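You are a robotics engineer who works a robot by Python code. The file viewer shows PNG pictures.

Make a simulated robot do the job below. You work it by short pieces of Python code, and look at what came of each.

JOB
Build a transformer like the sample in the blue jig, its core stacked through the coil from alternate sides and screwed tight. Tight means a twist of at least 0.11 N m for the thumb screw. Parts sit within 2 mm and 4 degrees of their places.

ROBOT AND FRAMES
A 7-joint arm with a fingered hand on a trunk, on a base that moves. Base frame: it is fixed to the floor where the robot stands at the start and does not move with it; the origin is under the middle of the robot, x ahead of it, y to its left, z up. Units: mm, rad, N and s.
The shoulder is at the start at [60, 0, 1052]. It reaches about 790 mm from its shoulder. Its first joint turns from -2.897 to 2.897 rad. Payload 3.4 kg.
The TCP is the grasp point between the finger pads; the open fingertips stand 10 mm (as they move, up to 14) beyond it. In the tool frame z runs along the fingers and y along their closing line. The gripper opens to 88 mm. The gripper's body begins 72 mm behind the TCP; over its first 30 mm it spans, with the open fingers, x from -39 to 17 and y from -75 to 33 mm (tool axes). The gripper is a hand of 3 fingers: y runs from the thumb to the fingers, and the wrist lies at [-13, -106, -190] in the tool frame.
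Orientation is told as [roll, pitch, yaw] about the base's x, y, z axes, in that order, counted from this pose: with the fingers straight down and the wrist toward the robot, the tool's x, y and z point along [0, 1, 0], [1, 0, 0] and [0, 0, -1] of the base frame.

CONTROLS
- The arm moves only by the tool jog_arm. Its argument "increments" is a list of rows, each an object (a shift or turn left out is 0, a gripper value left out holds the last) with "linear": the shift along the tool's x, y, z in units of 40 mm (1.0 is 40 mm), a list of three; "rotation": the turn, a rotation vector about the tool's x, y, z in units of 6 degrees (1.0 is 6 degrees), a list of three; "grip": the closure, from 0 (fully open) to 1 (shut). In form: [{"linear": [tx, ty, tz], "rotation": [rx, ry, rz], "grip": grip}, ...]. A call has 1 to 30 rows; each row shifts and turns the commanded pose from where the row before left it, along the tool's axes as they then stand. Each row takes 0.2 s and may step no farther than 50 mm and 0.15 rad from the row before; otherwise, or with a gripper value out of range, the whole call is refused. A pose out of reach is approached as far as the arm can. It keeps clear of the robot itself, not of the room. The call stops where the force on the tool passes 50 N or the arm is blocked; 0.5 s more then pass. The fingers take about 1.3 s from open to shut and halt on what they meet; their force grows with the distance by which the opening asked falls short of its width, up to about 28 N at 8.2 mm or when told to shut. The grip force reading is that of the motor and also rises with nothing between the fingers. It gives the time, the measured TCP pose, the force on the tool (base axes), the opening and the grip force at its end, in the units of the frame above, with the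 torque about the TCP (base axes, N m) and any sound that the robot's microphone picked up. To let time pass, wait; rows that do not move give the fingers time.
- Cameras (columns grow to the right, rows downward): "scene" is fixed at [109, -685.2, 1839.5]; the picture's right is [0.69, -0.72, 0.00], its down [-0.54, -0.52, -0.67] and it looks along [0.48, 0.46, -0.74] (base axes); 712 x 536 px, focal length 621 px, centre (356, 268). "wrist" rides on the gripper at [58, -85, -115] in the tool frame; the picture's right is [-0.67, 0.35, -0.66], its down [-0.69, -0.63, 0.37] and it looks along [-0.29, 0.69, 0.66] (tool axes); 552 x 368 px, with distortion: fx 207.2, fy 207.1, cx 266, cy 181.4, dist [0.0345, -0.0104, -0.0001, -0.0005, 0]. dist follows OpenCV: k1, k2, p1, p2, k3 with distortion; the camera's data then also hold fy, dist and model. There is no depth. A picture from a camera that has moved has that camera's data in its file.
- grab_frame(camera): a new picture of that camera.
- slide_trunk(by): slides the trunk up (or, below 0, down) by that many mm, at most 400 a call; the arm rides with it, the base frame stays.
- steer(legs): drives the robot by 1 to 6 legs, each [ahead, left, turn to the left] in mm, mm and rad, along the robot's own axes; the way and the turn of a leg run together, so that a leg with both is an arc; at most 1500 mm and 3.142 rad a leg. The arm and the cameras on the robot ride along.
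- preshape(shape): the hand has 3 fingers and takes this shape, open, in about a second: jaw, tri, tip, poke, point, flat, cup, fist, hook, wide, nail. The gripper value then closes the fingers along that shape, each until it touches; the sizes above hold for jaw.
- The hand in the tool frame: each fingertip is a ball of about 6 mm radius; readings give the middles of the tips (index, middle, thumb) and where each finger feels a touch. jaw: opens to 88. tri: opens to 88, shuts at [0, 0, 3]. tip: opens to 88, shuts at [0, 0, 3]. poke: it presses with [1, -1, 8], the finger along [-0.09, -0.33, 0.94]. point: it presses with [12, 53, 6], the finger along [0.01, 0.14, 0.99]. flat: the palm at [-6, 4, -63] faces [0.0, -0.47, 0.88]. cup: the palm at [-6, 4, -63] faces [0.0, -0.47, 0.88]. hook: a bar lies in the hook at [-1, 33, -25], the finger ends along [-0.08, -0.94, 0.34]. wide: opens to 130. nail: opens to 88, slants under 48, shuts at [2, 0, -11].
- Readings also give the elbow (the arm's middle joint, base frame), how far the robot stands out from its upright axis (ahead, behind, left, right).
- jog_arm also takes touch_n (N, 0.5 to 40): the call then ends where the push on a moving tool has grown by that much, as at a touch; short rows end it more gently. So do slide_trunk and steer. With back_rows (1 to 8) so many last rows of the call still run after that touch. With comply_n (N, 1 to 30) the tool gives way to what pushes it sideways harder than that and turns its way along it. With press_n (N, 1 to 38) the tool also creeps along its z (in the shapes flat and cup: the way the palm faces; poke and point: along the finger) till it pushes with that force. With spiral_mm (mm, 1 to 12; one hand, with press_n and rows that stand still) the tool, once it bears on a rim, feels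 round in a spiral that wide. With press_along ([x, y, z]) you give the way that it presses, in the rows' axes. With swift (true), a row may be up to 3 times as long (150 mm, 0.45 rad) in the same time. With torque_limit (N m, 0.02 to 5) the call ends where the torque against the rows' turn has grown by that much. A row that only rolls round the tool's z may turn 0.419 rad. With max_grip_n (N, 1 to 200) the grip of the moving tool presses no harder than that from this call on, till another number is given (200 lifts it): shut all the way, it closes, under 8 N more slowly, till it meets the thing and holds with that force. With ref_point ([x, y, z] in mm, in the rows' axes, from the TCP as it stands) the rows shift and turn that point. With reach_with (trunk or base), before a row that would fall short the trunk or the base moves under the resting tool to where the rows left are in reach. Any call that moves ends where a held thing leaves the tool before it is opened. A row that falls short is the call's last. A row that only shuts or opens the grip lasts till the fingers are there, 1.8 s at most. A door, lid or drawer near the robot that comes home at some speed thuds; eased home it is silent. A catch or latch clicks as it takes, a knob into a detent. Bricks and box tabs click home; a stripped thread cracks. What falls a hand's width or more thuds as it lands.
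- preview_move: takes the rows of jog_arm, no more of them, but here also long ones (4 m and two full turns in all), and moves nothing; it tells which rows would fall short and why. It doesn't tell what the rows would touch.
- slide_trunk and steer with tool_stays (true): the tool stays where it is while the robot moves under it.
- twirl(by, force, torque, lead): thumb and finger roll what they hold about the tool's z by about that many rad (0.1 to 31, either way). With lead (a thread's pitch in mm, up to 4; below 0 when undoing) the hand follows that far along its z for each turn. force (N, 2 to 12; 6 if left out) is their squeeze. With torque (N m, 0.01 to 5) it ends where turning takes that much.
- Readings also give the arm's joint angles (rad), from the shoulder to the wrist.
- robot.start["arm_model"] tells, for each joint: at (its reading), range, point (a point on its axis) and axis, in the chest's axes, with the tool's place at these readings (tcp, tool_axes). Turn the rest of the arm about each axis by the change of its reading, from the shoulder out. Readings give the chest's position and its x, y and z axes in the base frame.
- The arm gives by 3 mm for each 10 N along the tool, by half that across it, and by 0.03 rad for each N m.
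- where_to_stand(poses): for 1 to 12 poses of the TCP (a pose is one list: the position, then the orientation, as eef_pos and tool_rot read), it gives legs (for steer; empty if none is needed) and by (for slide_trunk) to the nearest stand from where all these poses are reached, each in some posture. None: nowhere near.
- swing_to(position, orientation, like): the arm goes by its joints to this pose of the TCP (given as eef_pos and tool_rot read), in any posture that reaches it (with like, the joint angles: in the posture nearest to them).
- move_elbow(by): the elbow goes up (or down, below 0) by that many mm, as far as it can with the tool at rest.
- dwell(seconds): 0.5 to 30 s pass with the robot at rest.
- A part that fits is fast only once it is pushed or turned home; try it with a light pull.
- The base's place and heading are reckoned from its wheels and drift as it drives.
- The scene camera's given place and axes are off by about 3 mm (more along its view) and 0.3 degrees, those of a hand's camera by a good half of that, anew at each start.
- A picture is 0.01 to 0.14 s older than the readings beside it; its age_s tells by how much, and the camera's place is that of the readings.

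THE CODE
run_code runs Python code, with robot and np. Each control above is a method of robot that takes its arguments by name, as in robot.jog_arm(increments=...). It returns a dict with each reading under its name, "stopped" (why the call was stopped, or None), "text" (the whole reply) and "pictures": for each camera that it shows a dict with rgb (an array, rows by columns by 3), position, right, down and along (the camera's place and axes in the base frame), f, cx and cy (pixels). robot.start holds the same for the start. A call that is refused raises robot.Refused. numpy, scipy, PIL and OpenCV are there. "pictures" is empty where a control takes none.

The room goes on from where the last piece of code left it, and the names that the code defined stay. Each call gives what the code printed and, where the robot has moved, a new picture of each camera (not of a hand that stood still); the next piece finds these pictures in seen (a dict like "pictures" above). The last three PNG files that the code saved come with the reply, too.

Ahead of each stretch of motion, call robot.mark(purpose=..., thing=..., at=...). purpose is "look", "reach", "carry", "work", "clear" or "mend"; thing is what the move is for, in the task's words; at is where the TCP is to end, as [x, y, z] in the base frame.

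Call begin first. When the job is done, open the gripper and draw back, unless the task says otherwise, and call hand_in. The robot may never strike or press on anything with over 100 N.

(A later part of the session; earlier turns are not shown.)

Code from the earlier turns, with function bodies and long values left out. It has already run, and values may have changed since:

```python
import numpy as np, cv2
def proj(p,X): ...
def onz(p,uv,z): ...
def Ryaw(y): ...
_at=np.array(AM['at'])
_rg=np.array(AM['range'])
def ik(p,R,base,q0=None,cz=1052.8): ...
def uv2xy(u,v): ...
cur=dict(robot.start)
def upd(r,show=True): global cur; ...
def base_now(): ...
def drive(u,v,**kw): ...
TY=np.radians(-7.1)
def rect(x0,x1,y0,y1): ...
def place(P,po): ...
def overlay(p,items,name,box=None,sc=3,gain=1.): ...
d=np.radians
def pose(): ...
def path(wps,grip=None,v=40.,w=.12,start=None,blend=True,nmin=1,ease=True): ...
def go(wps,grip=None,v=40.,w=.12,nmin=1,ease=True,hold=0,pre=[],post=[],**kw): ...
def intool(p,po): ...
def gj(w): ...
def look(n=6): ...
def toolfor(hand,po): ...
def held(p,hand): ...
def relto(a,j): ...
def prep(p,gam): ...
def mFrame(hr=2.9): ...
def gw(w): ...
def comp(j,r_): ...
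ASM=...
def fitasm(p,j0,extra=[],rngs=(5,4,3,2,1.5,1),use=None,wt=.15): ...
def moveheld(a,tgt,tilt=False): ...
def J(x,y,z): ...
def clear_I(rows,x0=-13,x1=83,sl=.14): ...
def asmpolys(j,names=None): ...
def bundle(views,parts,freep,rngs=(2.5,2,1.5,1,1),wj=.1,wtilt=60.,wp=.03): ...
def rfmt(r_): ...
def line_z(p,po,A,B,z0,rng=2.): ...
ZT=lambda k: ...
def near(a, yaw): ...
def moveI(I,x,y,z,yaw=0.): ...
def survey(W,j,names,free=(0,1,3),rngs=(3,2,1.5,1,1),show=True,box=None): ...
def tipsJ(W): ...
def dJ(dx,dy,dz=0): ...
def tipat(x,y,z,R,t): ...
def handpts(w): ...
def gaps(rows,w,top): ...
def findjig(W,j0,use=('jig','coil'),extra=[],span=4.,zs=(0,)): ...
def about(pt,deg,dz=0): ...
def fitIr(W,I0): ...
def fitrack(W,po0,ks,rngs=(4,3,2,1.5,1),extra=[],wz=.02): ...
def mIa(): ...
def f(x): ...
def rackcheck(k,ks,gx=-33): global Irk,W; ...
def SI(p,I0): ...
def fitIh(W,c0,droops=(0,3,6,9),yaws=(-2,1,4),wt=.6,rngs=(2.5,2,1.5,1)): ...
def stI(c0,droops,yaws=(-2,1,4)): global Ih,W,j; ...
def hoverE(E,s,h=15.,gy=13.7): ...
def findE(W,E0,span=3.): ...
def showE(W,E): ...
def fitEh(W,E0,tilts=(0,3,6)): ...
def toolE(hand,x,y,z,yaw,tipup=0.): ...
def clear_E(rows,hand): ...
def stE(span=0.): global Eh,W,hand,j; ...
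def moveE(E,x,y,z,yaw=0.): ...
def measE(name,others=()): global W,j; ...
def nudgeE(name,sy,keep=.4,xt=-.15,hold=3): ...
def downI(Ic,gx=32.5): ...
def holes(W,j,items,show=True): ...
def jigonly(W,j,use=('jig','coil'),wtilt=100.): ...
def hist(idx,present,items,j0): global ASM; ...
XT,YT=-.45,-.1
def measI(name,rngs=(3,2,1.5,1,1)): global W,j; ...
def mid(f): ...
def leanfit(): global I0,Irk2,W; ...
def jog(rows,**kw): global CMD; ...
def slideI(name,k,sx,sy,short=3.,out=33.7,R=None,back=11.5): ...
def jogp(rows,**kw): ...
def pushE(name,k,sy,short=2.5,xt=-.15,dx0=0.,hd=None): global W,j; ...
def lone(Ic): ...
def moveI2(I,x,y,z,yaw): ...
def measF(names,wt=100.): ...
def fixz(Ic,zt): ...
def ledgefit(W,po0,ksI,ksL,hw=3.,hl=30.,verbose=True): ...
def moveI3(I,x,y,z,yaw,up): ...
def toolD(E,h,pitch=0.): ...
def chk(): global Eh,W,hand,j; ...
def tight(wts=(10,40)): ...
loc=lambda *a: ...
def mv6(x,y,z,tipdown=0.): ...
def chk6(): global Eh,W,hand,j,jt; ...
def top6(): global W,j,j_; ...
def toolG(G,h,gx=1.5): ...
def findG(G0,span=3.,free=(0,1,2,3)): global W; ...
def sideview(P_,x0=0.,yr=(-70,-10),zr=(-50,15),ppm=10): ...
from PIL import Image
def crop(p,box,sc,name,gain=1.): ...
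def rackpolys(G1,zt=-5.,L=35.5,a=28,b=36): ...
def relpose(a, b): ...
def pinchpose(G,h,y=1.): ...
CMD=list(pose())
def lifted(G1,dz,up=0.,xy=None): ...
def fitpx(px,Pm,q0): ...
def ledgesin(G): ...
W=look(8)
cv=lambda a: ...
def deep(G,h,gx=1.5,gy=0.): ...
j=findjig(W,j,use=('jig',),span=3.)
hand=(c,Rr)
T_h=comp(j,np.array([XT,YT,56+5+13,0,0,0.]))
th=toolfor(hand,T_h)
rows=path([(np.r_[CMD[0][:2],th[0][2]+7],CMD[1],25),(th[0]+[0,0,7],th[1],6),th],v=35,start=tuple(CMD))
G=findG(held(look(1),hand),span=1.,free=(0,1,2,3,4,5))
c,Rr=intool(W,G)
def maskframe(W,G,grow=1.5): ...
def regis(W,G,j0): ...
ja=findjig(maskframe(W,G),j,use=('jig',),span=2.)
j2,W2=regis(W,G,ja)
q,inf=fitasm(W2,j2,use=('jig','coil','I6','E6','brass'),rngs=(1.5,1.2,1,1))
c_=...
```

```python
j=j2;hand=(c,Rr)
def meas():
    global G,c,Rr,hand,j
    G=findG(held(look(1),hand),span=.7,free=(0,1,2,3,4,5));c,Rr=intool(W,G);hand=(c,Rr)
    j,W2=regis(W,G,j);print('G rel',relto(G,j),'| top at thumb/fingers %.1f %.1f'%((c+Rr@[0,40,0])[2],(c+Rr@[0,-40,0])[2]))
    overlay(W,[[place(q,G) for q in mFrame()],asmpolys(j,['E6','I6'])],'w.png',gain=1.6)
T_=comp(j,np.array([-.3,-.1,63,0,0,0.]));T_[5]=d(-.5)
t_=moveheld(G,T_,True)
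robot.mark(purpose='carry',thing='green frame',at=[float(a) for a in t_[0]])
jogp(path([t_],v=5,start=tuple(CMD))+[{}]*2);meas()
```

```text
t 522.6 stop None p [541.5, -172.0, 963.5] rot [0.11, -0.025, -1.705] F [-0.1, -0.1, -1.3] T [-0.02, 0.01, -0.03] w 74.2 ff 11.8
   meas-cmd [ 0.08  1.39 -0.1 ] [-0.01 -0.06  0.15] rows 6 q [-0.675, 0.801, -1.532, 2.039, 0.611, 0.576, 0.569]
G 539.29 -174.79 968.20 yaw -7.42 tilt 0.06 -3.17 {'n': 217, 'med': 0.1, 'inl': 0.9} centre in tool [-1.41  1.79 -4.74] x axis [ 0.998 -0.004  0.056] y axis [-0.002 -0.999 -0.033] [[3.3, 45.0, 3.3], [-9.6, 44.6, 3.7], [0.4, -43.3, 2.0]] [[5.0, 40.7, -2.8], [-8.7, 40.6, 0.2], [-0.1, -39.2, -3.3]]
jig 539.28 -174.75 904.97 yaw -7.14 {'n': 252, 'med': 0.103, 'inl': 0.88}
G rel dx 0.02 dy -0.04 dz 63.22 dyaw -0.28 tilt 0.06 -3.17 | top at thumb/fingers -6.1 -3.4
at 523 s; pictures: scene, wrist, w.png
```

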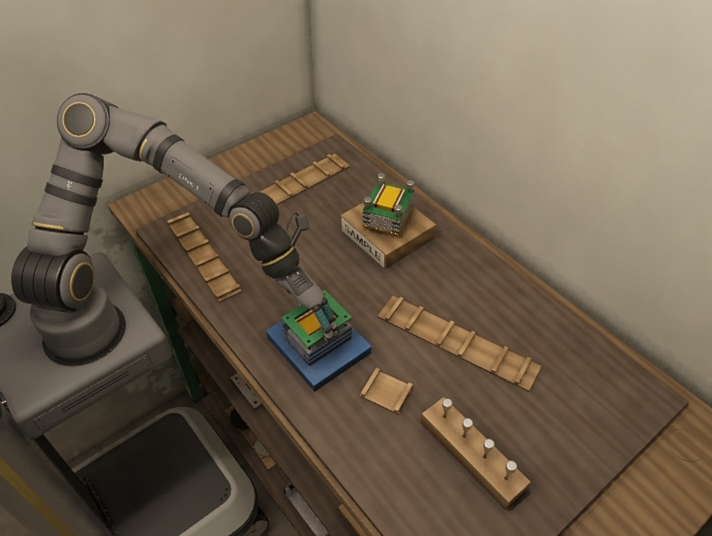

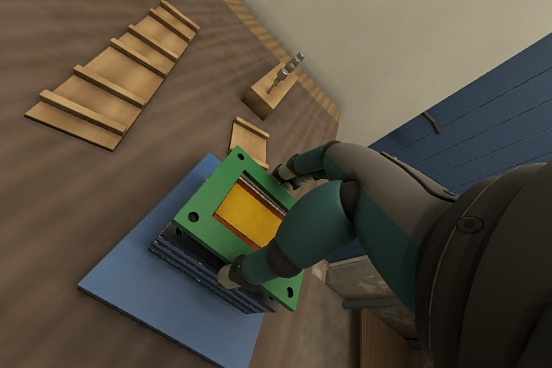

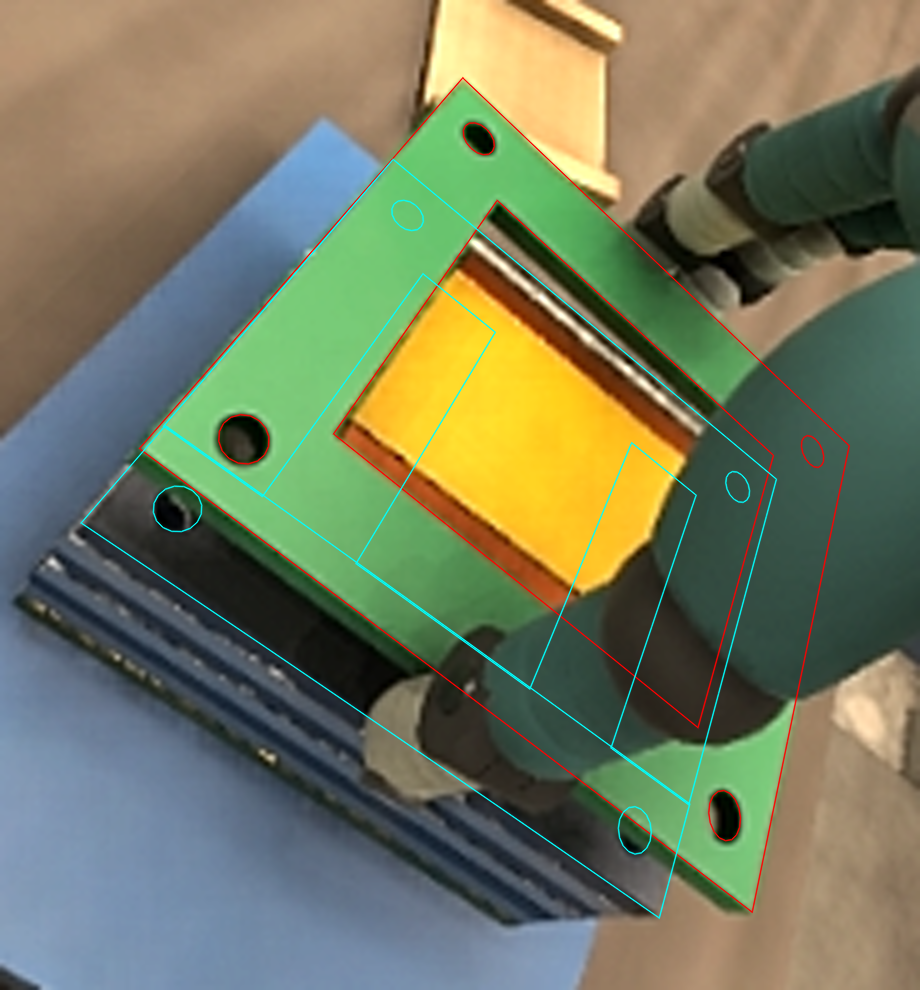

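```python
t1=moveheld(G,comp(j,np.array([-.35,-.1,61.8,0,0,0.])),True);t2=moveheld(G,comp(j,np.array([-.35,-.1,53,0,0,0.])),True)
robot.mark(purpose='carry',thing='green frame',at=[float(a) for a in t2[0]])
rows=path([t1],v=2,w=.03,start=tuple(CMD),ease=False)+[{}]+path([t2],v=3,start=t1)
jogp(rows+[{}]*2,touch_n=5);meas()
```

```text
t 524.8 stop None p [541.4, -172.3, 952.4] rot [0.052, -0.036, -1.703] F [-0.1, -0.2, -0.8] T [0.01, 0.0, 0.03] w 74.2 ff 12.0
   meas-cmd [ 0.61  1.1  -0.86] [-0.12  0.15 -0.11] rows 10 q [-0.648, 0.855, -1.499, 2.012, 0.593, 0.599, 0.585]
G 539.06 -174.88 957.88 yaw -7.09 tilt -0.16 0.90 {'n': 216, 'med': 0.089, 'inl': 0.92} centre in tool [-1.28  1.87 -4.62] x axis [ 0.998 -0.008  0.066] y axis [-0.006 -0.999 -0.031] [[5.0, 45.5, 3.1], [-9.6, 44.6, 3.7], [0.4, -43.3, 2.0]] [[5.0, 41.7, -2.8], [-9.0, 41.0, 0.5], [0.5, -38.9, -3.4]]
jig 539.11 -173.99 905.41 yaw -7.06 {'n': 230, 'med': 0.11, 'inl': 0.91}
G rel dx 0.06 dy -0.90 dz 52.47 dyaw -0.03 tilt -0.16 0.90 | top at thumb/fingers -5.9 -3.4
at 525 s; pictures: scene, wrist, w.png
```

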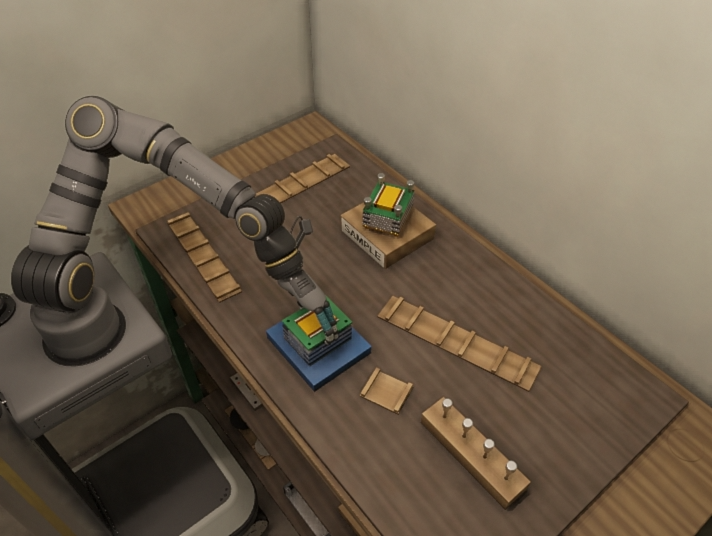

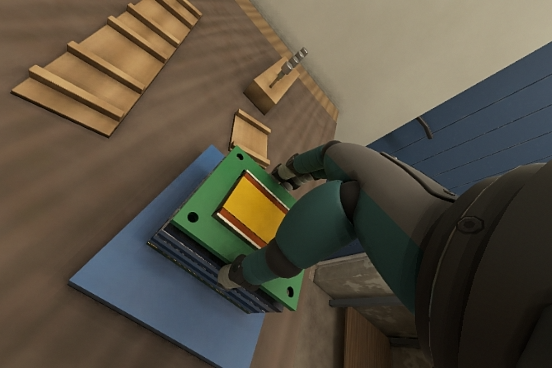

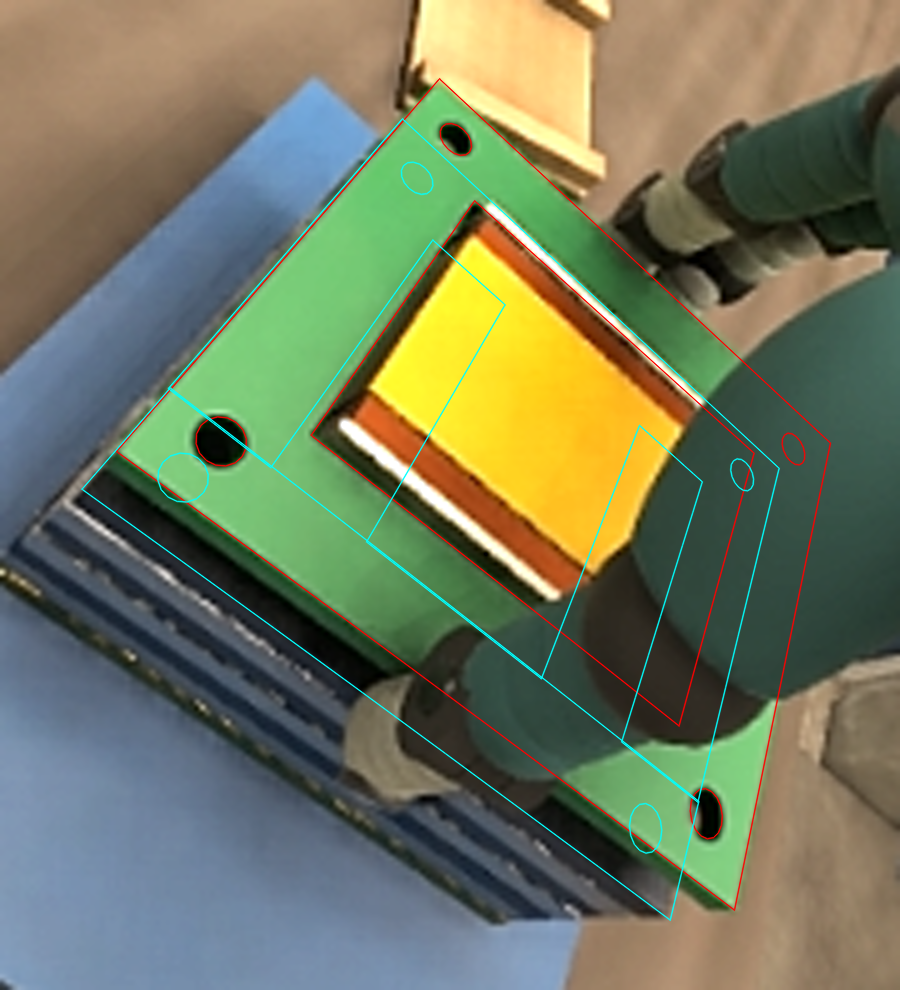

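```python
W2=maskframe(W,G,.3)
for use in[('jig',),('coil',),('jig','coil')]:
    q=findjig(W2 if use!=('coil',) else W,j,use=use,span=.7);print(use,relto(G,q))
ja=findjig(W2,j,use=('jig',),span=.7)
crop(W,(135,205,235,305),10,'a.png',2.)
ed=[place(np.array([[48,-40,z],[48,40,z],[-48,40,z],[48,40,z]])+[-.3,0,0],ja) for z in(40.8,34.8,28.8,22.8,16.8,10.8,4.8,0)]
overlay(W,[ed,[place(q,G) for q in mFrame()]],'w.png',gain=2.,box=(135,205,235,305),sc=10)
```

```text
jig 539.15 -174.05 904.76 yaw -7.05 {'n': 153, 'med': 0.062, 'inl': 1.0}
('jig',) dx 0.01 dy -0.83 dz 53.11 dyaw -0.04 tilt -0.16 0.90
jig 538.60 -174.65 904.27 yaw -7.46 {'n': 104, 'med': 0.117, 'inl': 0.86}
('coil',) dx 0.48 dy -0.17 dz 53.61 dyaw 0.37 tilt -0.16 0.90
jig 539.13 -174.02 905.16 yaw -7.06 {'n': 225, 'med': 0.117, 'inl': 0.92}
('jig', 'coil') dx 0.04 dy -0.86 dz 52.72 dyaw -0.03 tilt -0.16 0.90
jig 539.15 -174.05 904.76 yaw -7.05 {'n': 153, 'med': 0.062, 'inl': 1.0}
at 525 s; pictures: a.png, w.png
```

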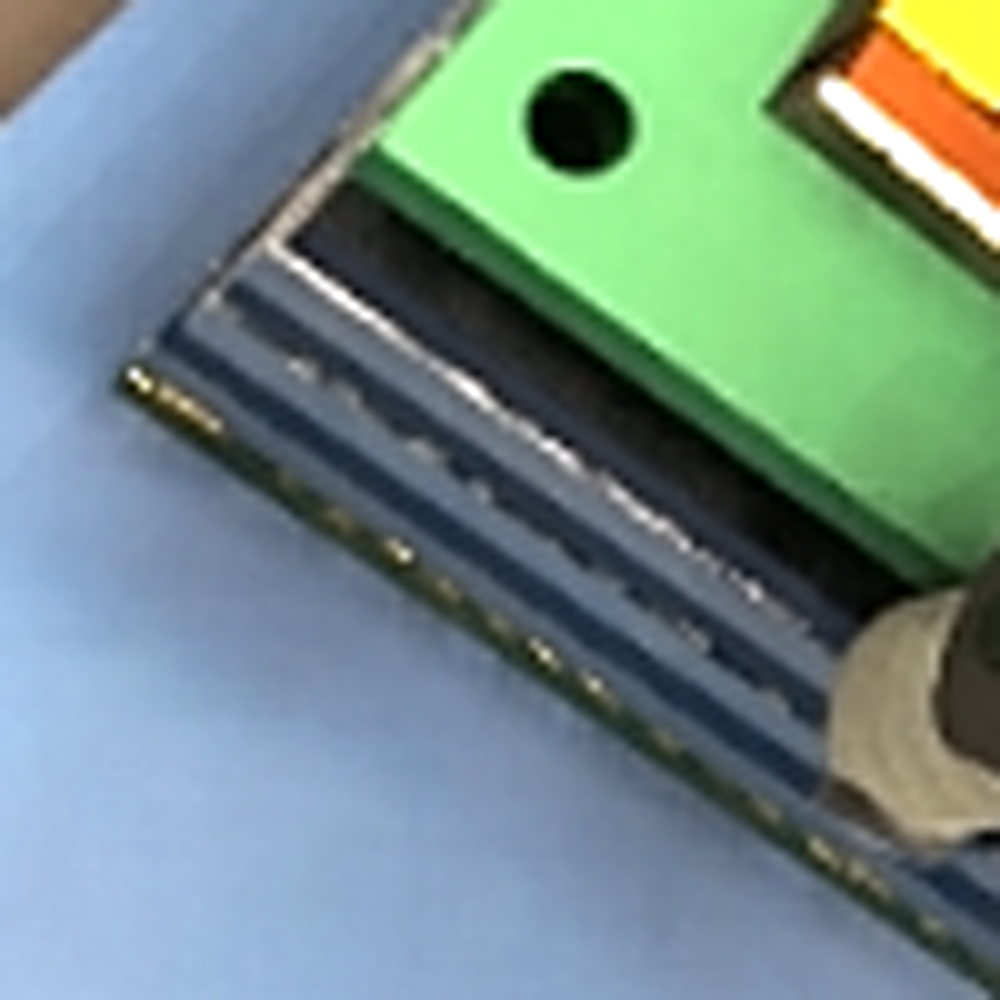

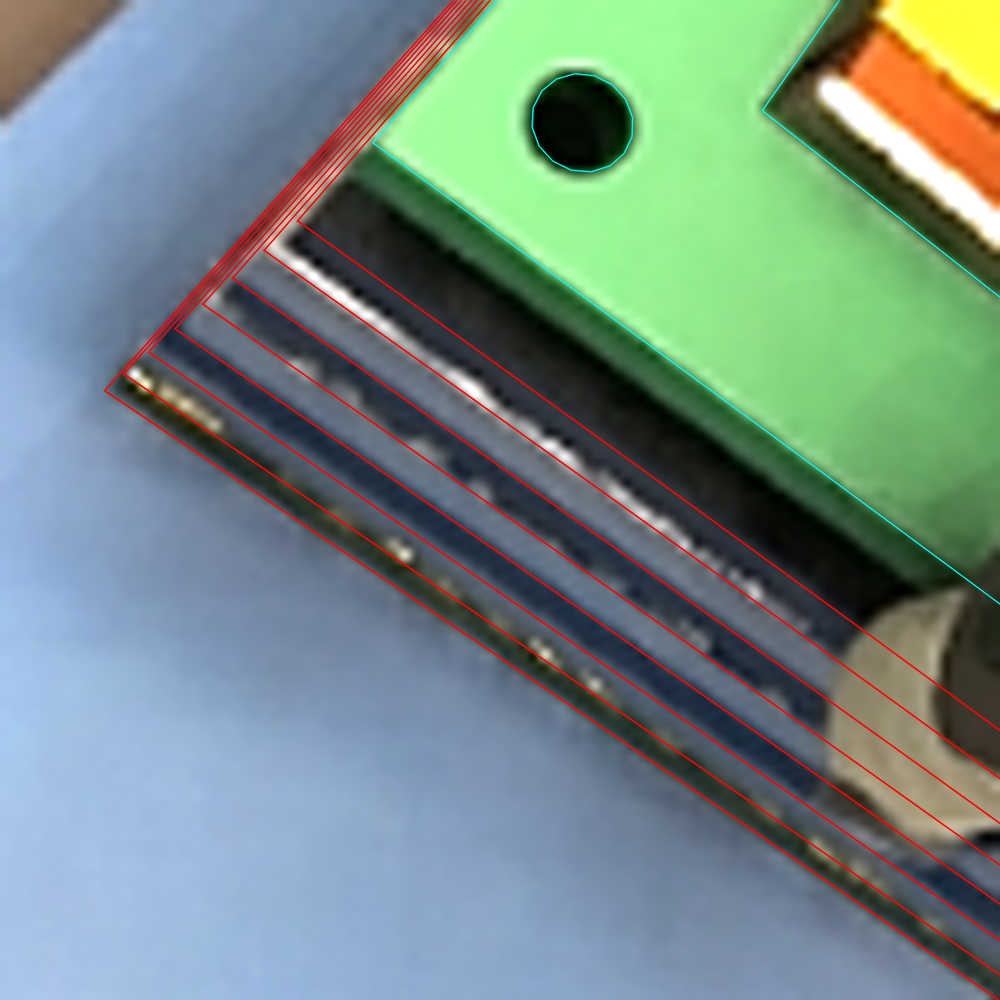

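```python
j=ja
t2=moveheld(G,comp(j,np.array([-.4,-.2,49.8,0,0,0.])),True)
robot.mark(purpose='carry',thing='green frame',at=[float(a) for a in t2[0]])
jogp(path([t2],v=2,start=tuple(CMD))+[{}]*3,touch_n=4)
G=findG(held(look(1),hand),span=.7,free=(0,1,2,3,4,5));c,Rr=intool(W,G);hand=(c,Rr)
j=findjig(maskframe(W,G,.3),j,use=('jig',),span=.7);print(relto(G,j),cur['text'].split('\n')[4])
```

```text
t 526.4 stop None p [540.7, -172.7, 949.7] rot [0.068, -0.03, -1.705] F [1.1, -1.4, 0.3] T [-0.03, 0.03, 0.04] w 74.2 ff 12.0
   meas-cmd [ 0.17  0.   -0.28] [-0.06  0.1  -0.23] rows 7 q [-0.649, 0.84, -1.492, 2.028, 0.604, 0.579, 0.581]
G 538.71 -174.37 954.51 yaw -7.08 tilt 0.01 0.21 {'n': 214, 'med': 0.111, 'inl': 0.9} centre in tool [-1.28  2.03 -4.57] x axis [ 0.997 -0.01   0.07 ] y axis [-0.007 -1.    -0.03 ] [[5.0, 45.5, 3.1], [-9.6, 44.6, 3.7], [0.4, -43.3, 2.0]] [[4.5, 41.2, -2.7], [-8.4, 40.2, 2.7], [0.4, -39.1, -2.8]]
jig 539.12 -174.33 904.37 yaw -7.09 {'n': 153, 'med': 0.064, 'inl': 1.0}
dx -0.40 dy -0.09 dz 50.15 dyaw 0.01 tilt 0.01 0.21 mean force: [0.25, -1.14, -0.35]
at 526 s; pictures: scene, wrist
```

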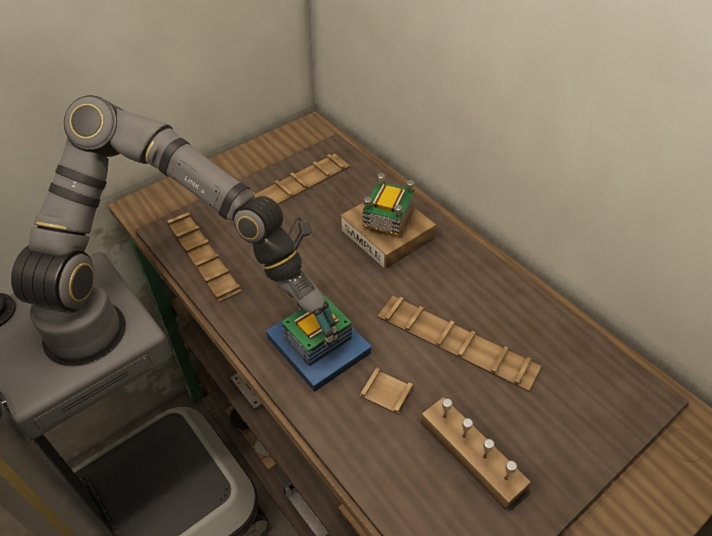

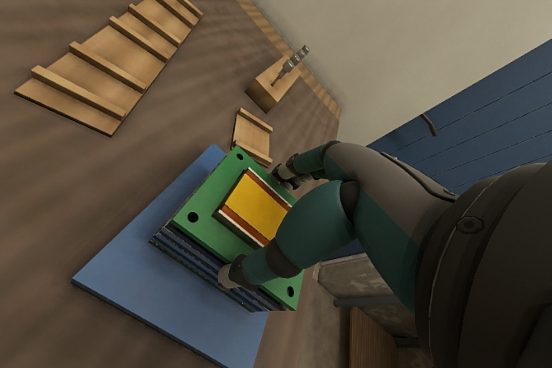

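```python
robot.mark(purpose='clear',thing='green frame',at=[float(a) for a in CMD[0]])
jog([{'grip':0.},{},{}])
G=findG(comp(j,np.array([-.4,-.1,45.8,0,0,0.])),span=.7,free=(0,1,2,3,4,5))
j=findjig(maskframe(W,G,.3),j,use=('jig',),span=.7);print(relto(G,j))
holes(W,j,[('++',40,32,45.8),('-+',-40,32,45.8),('+-',40,-32,45.8)])
ed=[place(np.array([[48,-40,z],[48,40,z],[-48,40,z],[48,40,z]])+[-.3,0,0],j) for z in(40.8,34.8,28.8,22.8,16.8,10.8,4.8,0)]
overlay(W,[ed,[place(q,G) for q in mFrame()]],'w.png',gain=2.)
```

```text
t 532.0 stop None p [540.7, -172.4, 949.8] rot [0.068, -0.028, -1.705] F [0.0, -0.4, -0.3] T [-0.01, 0.02, -0.03] w 79.4 ff 0.1
   meas-cmd [ 0.17  0.3  -0.18] [ 0.05  0.08 -0.23] rows 3 q [-0.649, 0.84, -1.492, 2.028, 0.604, 0.581, 0.581]
G 538.88 -174.54 949.79 yaw -7.49 tilt 0.02 -0.10 {'n': 217, 'med': 0.122, 'inl': 0.91} centre in tool [-1.41  2.04  0.15] x axis [ 0.998 -0.003  0.065] y axis [-0.001 -1.    -0.029] [[4.4, 48.5, 2.4], [-8.6, 50.0, 3.6], [0.2, -50.7, 1.3]] None
jig 539.15 -174.63 904.26 yaw -7.08 {'n': 154, 'med': 0.063, 'inl': 1.0}
dx -0.28 dy 0.05 dz 45.53 dyaw -0.41 tilt 0.02 -0.10
  ++ x 40.17 y 32.02 r 3.12 n 16 | per mm of z: 0.10 0.50
  -+ x -39.92 y 32.60 r 3.02 n 16 | per mm of z: 0.79 0.50
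  +- x 39.65 y -32.06 r 3.03 n 16 | per mm of z: 0.10 1.05
at 532 s; pictures: scene, wrist, w.png
```

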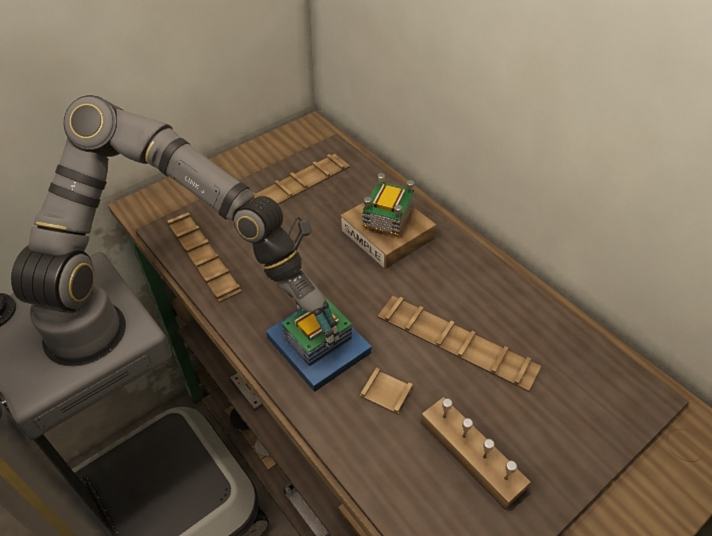

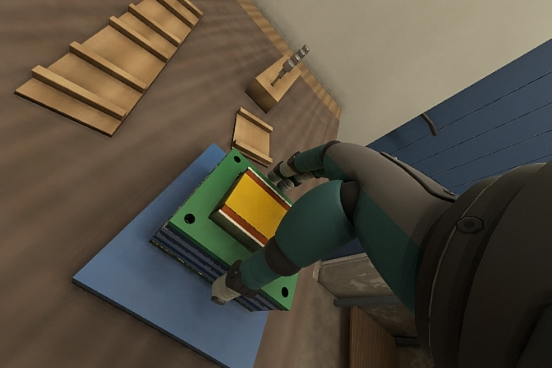

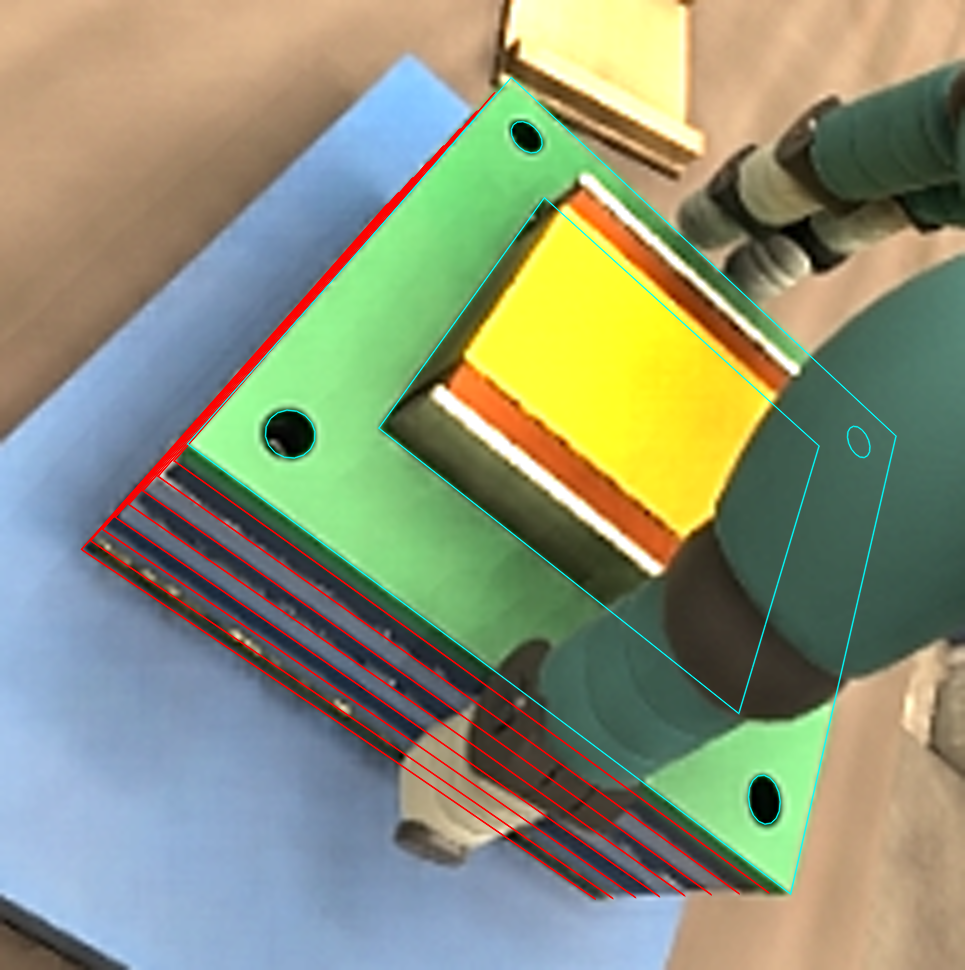

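```python
ASM['green']=('frame',np.array([-.2,.1,45.8,d(-.4),0,0]))
print(base_now())
SS=[robot.grab_frame(camera='scene')['pictures']['scene'] for _ in range(8)];S=dict(SS[0]);S['rgb']=np.mean([s['rgb'] for s in SS],0)
crop(S,(410,385,540,515),8,'s.png',1.2)
for uv in[(447,403),(467.5,423.5),(489,444.5),(511.5,466)]: print(onz(S,np.array([uv]),955.))
print(onz(S,np.array([[318,322]]),960.))
```

```text
[ 1.92200000e+02  1.65000000e+02 -1.20795143e-01]
[[ 572.24587517 -441.29706691  955.        ]]
[[ 566.08449541 -486.77614364  955.        ]]
[[ 560.60235469 -531.69014375  955.        ]]
[[ 555.76066281 -576.00341635  955.        ]]
[[ 538.4213918  -178.74222898  960.        ]]
at 535 s; pictures: s.png
```

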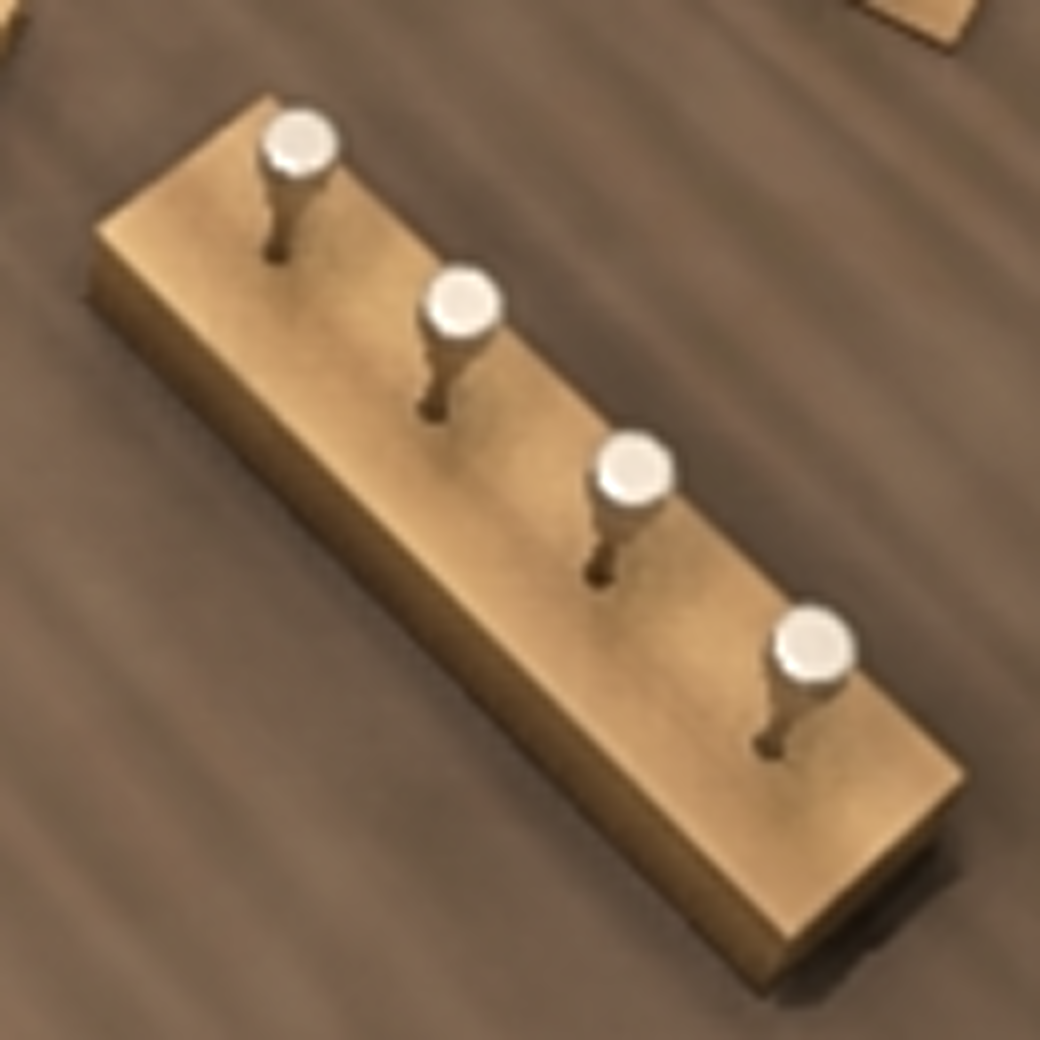

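```python
SC=[np.array(a) for a in[(572.5,-438.5,955.),(566.5,-483.5,955.),(561,-528.5,955.),(556,-573,955.)]]
HO=[(40,32),(-40,32),(40,-32),(-40,-32)]
print(_rg.round(2).tolist(),_at.round(2),uv2xy(170,190),uv2xy(130,-160),TY)
for u in(110,140,170):
  for v in(-120,-190,-260):
    b=np.r_[uv2xy(u,v),TY]
    for h in(-7,-25):
        out=[]
        for P_ in[SC[0],SC[3],SC[3]+[0,0,80],J(40,32,70),J(-40,32,120),J(-40,-32,70)]:
            q,e=ik(P_,Ryaw(d(h)),b);out.append((q,e))
        Q=np.array([o[0] for o in out]);mg=np.minimum(Q-_rg[:,0],_rg[:,1]-Q).min(0)
        print(u,v,h,'err %.1f'%max(o[1] for o in out),'margins',mg.round(2),'q4',Q[:,3].round(2),'q6',Q[:,5].round(2))
```

```text
[[-2.86, 2.86], [-1.47, 2.06], [-2.57, 2.57], [0.03, 2.57], [-2.86, 2.86], [-2.01, 2.01], [-3.0, 3.0]] [ 0.81 -0.31 -0.42  1.91  0.49  1.31 -1.3 ] [192.18071002 167.53081715] [ 109.22691565 -174.84130204] -0.12391837689159739
110 -120 -7 err 0.0 margins [2.09 0.97 1.82 0.13 2.09 0.86 1.8 ] q4 [1.64 1.03 0.82 2.12 2.33 2.43] q6 [0.64 0.95 1.15 0.34 0.59 0.37]
110 -120 -25 err 0.0 margins [1.73 0.63 1.54 0.13 2.06 1.08 1.95] q4 [1.73 1.22 1.05 2.1  2.3  2.43] q6 [0.45 0.73 0.92 0.5  0.76 0.44]
110 -190 -7 err 0.0 margins [1.9  0.75 1.52 0.14 2.05 1.04 1.78] q4 [1.83 1.4  1.25 2.06 2.27 2.43] q6 [0.51 0.78 0.96 0.4  0.71 0.39]
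110 -190 -25 err 0.0 margins [1.69 0.42 1.38 0.17 1.92 1.09 1.73] q4 [1.9  1.52 1.39 2.01 2.21 2.4 ] q6 [0.36 0.57 0.77 0.62 0.92 0.62]
110 -260 -7 err 0.0 margins [1.8  0.52 1.35 0.21 1.87 1.14 1.83] q4 [1.96 1.65 1.52 1.94 2.14 2.35] q6 [0.39 0.64 0.82 0.5  0.87 0.56]
110 -260 -25 err 0.0 margins [1.69 0.25 1.29 0.28 1.83 0.94 1.62] q4 [2.   1.75 1.61 1.86 2.06 2.29] q6 [0.3  0.45 0.65 0.73 1.07 0.8 ]
140 -120 -7 err 3.6 margins [2.08 0.82 1.9  0.05 2.05 0.89 1.71] q4 [1.76 1.19 1.01 2.24 2.43 2.52] q6 [0.64 0.93 1.11 0.32 0.66 0.4 ]
140 -120 -25 err 4.3 margins [1.86 0.56 1.65 0.05 2.09 1.12 1.94] q4 [1.86 1.36 1.21 2.22 2.4  2.52] q6 [0.43 0.7  0.89 0.48 0.79 0.45]
140 -190 -7 err 2.9 margins [2.04 0.67 1.63 0.05 2.05 1.06 1.69] q4 [1.95 1.53 1.39 2.18 2.36 2.52] q6 [0.5  0.77 0.95 0.4  0.74 0.43]
140 -190 -25 err 0.0 margins [1.85 0.38 1.5  0.07 1.98 1.07 1.67] q4 [2.02 1.65 1.52 2.12 2.3  2.5 ] q6 [0.32 0.55 0.74 0.63 0.94 0.63]
140 -260 -7 err 0.0 margins [1.95 0.49 1.44 0.11 1.92 1.13 1.75] q4 [2.09 1.78 1.65 2.06 2.23 2.45] q6 [0.37 0.63 0.81 0.52 0.87 0.56]
140 -260 -25 err 0.0 margins [1.81 0.22 1.36 0.18 1.88 0.92 1.52] q4 [2.12 1.87 1.74 1.97 2.14 2.39] q6 [0.27 0.42 0.62 0.76 1.09 0.8 ]
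170 -120 -7 err 21.0 margins [2.   0.68 1.66 0.05 2.02 0.91 1.62] q4 [1.87 1.32 1.16 2.36 2.52 2.52] q6 [0.64 0.92 1.1  0.36 0.74 0.67]
170 -120 -25 err 21.9 margins [1.57 0.46 1.31 0.05 1.79 1.13 1.86] q4 [1.97 1.48 1.34 2.33 2.49 2.52] q6 [0.41 0.69 0.87 0.62 0.86 0.88]
170 -190 -7 err 20.2 margins [1.7  0.55 1.27 0.05 1.85 1.06 1.61] q4 [2.07 1.64 1.51 2.29 2.45 2.52] q6 [0.5  0.77 0.94 0.57 0.81 0.73]
170 -190 -25 err 13.9 margins [1.97 0.3  1.58 0.05 2.   1.02 1.67] q4 [2.13 1.76 1.63 2.23 2.38 2.52] q6 [0.3  0.54 0.73 0.61 0.99 0.77]
170 -260 -7 err 4.9 margins [2.07 0.42 1.51 0.05 1.94 1.1  1.66] q4 [2.2  1.89 1.76 2.16 2.31 2.52] q6 [0.37 0.63 0.81 0.53 0.91 0.65]
170 -260 -25 err 0.0 margins [1.63 0.18 1.22 0.09 1.76 0.88 2.11] q4 [2.24 1.98 1.85 2.08 2.22 2.47] q6 [0.25 0.41 0.61 0.95 1.12 0.84]
at 535 s; pictures: none, as the robot has not moved
```

```python
b=np.r_[uv2xy(70,-210),TY]
Q=np.array([ik(P_,Ryaw(d(-7)),b)[0] for P_ in[SC[0],SC[3],SC[3]+[0,0,80],J(40,32,70),J(-40,32,120),J(-40,-32,70)]]);print(b,Q.round(2))
pt=np.array([655.,-85,1012]);Rt=Ryaw(d(-7))
rows=path([(CMD[0]+[0,0,45],CMD[1],18),(pt,Rt)],v=35,w=.14,start=tuple(CMD))
print(robot.preview_move(increments=rows)['text'])
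robot.mark(purpose='clear',thing='green frame',at=[float(a) for a in pt])
jogp(rows)
robot.mark(purpose='reach',thing='thumb screw',at=[506.,-467.,1012.])
upd(robot.preshape(shape='tip'))
drive(70,-210);CMD=list(pose());print(cur['text'])
W=look(8);prep(W,1.)
```

```text
[ 4.35069255e+01 -2.17041810e+02 -1.23918377e-01] [[ 0.28  0.42 -0.16  1.7   0.66  0.51 -0.9 ]
 [ 0.55  0.69 -0.18  1.28  0.74  0.77 -1.1 ]
 [ 0.53  0.63 -0.23  1.13  0.65  0.96 -0.94]
 [-0.7   0.27 -0.42  1.87 -0.22  0.42  0.5 ]
 [ 1.25 -0.8   1.26  2.1   0.98  0.79 -0.37]
 [ 1.29 -0.5   1.32  2.27  0.93  0.49 -0.57]]
every row is in reach
fingertips at the last pose, as now bent (base frame): [[705.0, -85.0, 1010.0], [704.0, -99.0, 1009.0], [605.0, -78.0, 1011.0]]
t 540.0 stop None p [655.4, -83.9, 1010.7] rot [-0.002, -0.003, -0.122] F [0.4, -1.1, -0.3] T [-0.01, -0.02, 0.03] w 79.4 ff 0.0
   meas-cmd [ 0.4  1.1 -1.3] [-0.13 -0.16  0.01] rows 14 q [-0.164, 0.279, -0.827, 1.803, 0.857, 0.75, -1.119]
t 540.9 stop None p [655.3, -84.0, 1010.6] rot [-0.002, -0.003, -0.122] F [0.0, -0.1, -0.2] T [-0.04, 0.01, -0.02] w 82.3 ff 0.0
leg [-1.01376e+02 -3.97991e+02 -3.00000e-03]
t 543.6 stop None p [499.3, -480.5, 1011.8] rot [-0.003, 0.0, -0.129] F [-0.5, -0.1, 1.0] T [-0.02, -0.01, 0.01] w 82.3 ff 0.1
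time_s: 543.6
eef_pos: [499.3, -480.5, 1011.8]
tool_rot: [-0.003, 0.0, -0.129]
ft_force: [-0.5, -0.1, 1.0]
wrist_torque: [-0.02, -0.01, 0.01]
gripper_width: 82.3
finger_force: 0.1
shape: tip
fingertips: [[-0.1, 49.3, 2.1], [-7.2, -2.8, -38.8], [-0.5, -49.9, 1.2]]
joint angles: [-0.164, 0.279, -0.827, 1.803, 0.857, 0.75, -1.117]
elbow: [192.9, -260.8, 1293.0]
trunk travel left (down, up): [-523.0, 67.0]
robot x, y, heading: [40.2, -228.9, -0.119]
stands out: [546.0, 260.0, 273.0, 278.0]
chest position: [39.3, -227.9, 1051.8]
chest axes: [[0.9921, -0.1256, 0.0], [0.1256, 0.9921, -0.0003], [0.0, 0.0003, 1.0]]
at 544 s; pictures: scene, wrist
```

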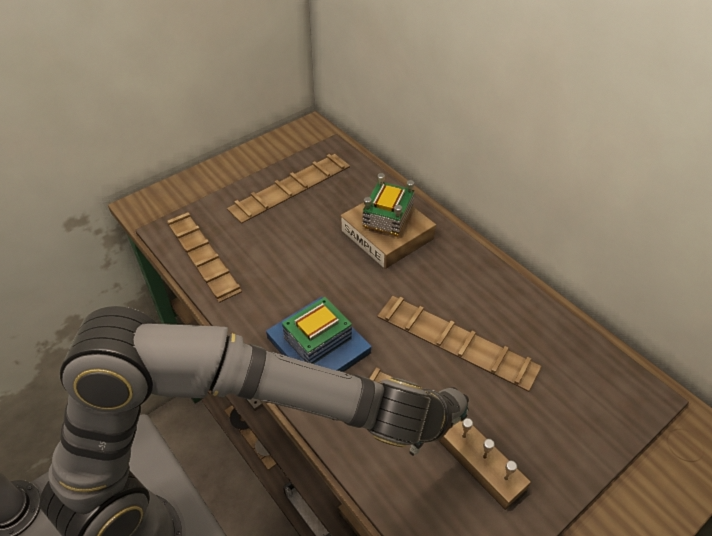

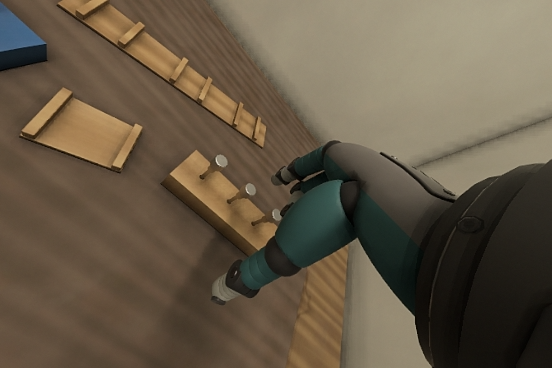

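```python
crop(W,(155,135,295,245),8,'w.png',1.6)
for uv in[(221,160),(250.5,188),(277,214)]: print(onz(W,np.array([uv]),955.))
SS=[robot.grab_frame(camera='scene')['pictures']['scene'] for _ in range(8)];S=dict(SS[0]);S['rgb']=np.mean([s['rgb'] for s in SS],0)
a=cv2.resize(np.clip(S['rgb'][165:245,350:430]*1.2,0,255).astype(np.uint8),None,fx=8,fy=8,interpolation=cv2.INTER_CUBIC)
b_=cv2.resize(np.clip(S['rgb'][288:368,278:358]*1.2,0,255).astype(np.uint8),None,fx=8,fy=8,interpolation=cv2.INTER_CUBIC)
Image.fromarray(np.hstack([a,b_])).save('s.png')
```

```text
[[ 572.79039417 -447.32482401  955.        ]]
[[ 567.92196707 -492.86326854  955.        ]]
[[ 562.01679374 -539.2815295   955.        ]]
at 544 s; pictures: w.png, s.png
```

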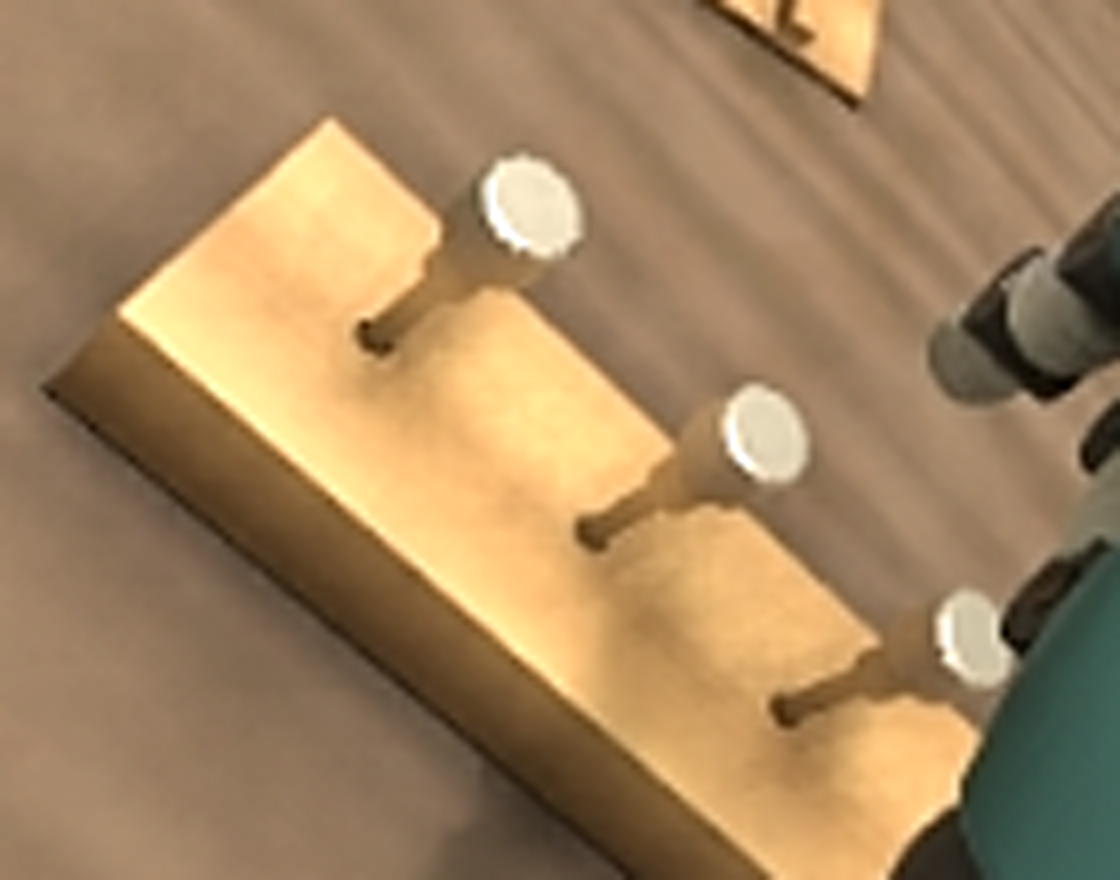

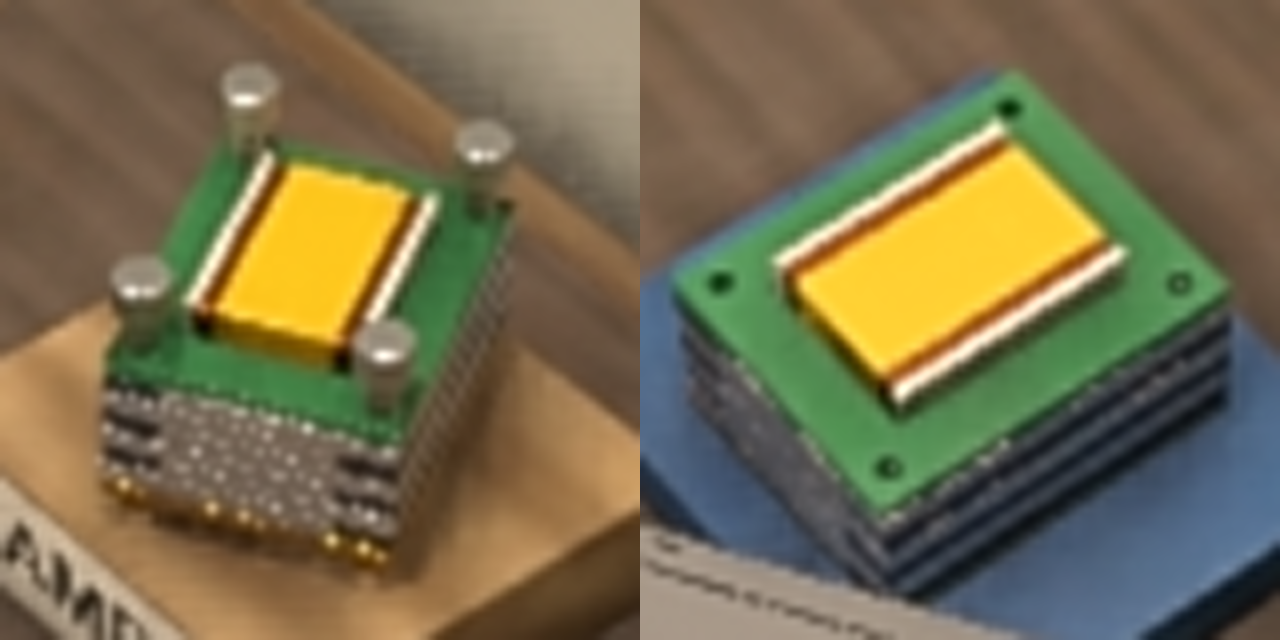

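```python
W0=W
RS=Ryaw(d(-7.))
ph=np.array([573,-447.3,955+22.])
rows=path([(ph+[-6,0,16],RS,14),(ph,RS)],grip=(gj(32),0),v=30,start=tuple(CMD))
robot.mark(purpose='reach',thing='thumb screw',at=[float(a) for a in ph])
jogp(rows+[{}]*2);W=look(8);prep(W,1.);print(cur['fingertips'])
u=proj(W,np.array([[573,-447.3,955.]]))[0];print(u)
crop(W,(int(u[0])-70,int(u[1])-40,int(u[0])+60,int(u[1])+90),8,'w.png',1.6)
```

```text
t 545.4 stop None p [574.4, -447.3, 976.9] rot [-0.003, -0.001, -0.119] F [0.2, 0.5, -0.5] T [0.01, -0.03, -0.02] w 33.4 ff 0.1
   meas-cmd [ 1.4  0.  -0.1] [-0.18 -0.04  0.18] rows 7 q [-0.171, 0.492, -0.714, 1.644, 0.948, 0.684, -1.025]
[[-0.4, 21.5, 3.1], [-7.0, -2.9, -40.2], [-0.1, -22.3, 2.5]]
[239.13983477 226.61562734]
at 545 s; pictures: scene, wrist, w.png
```

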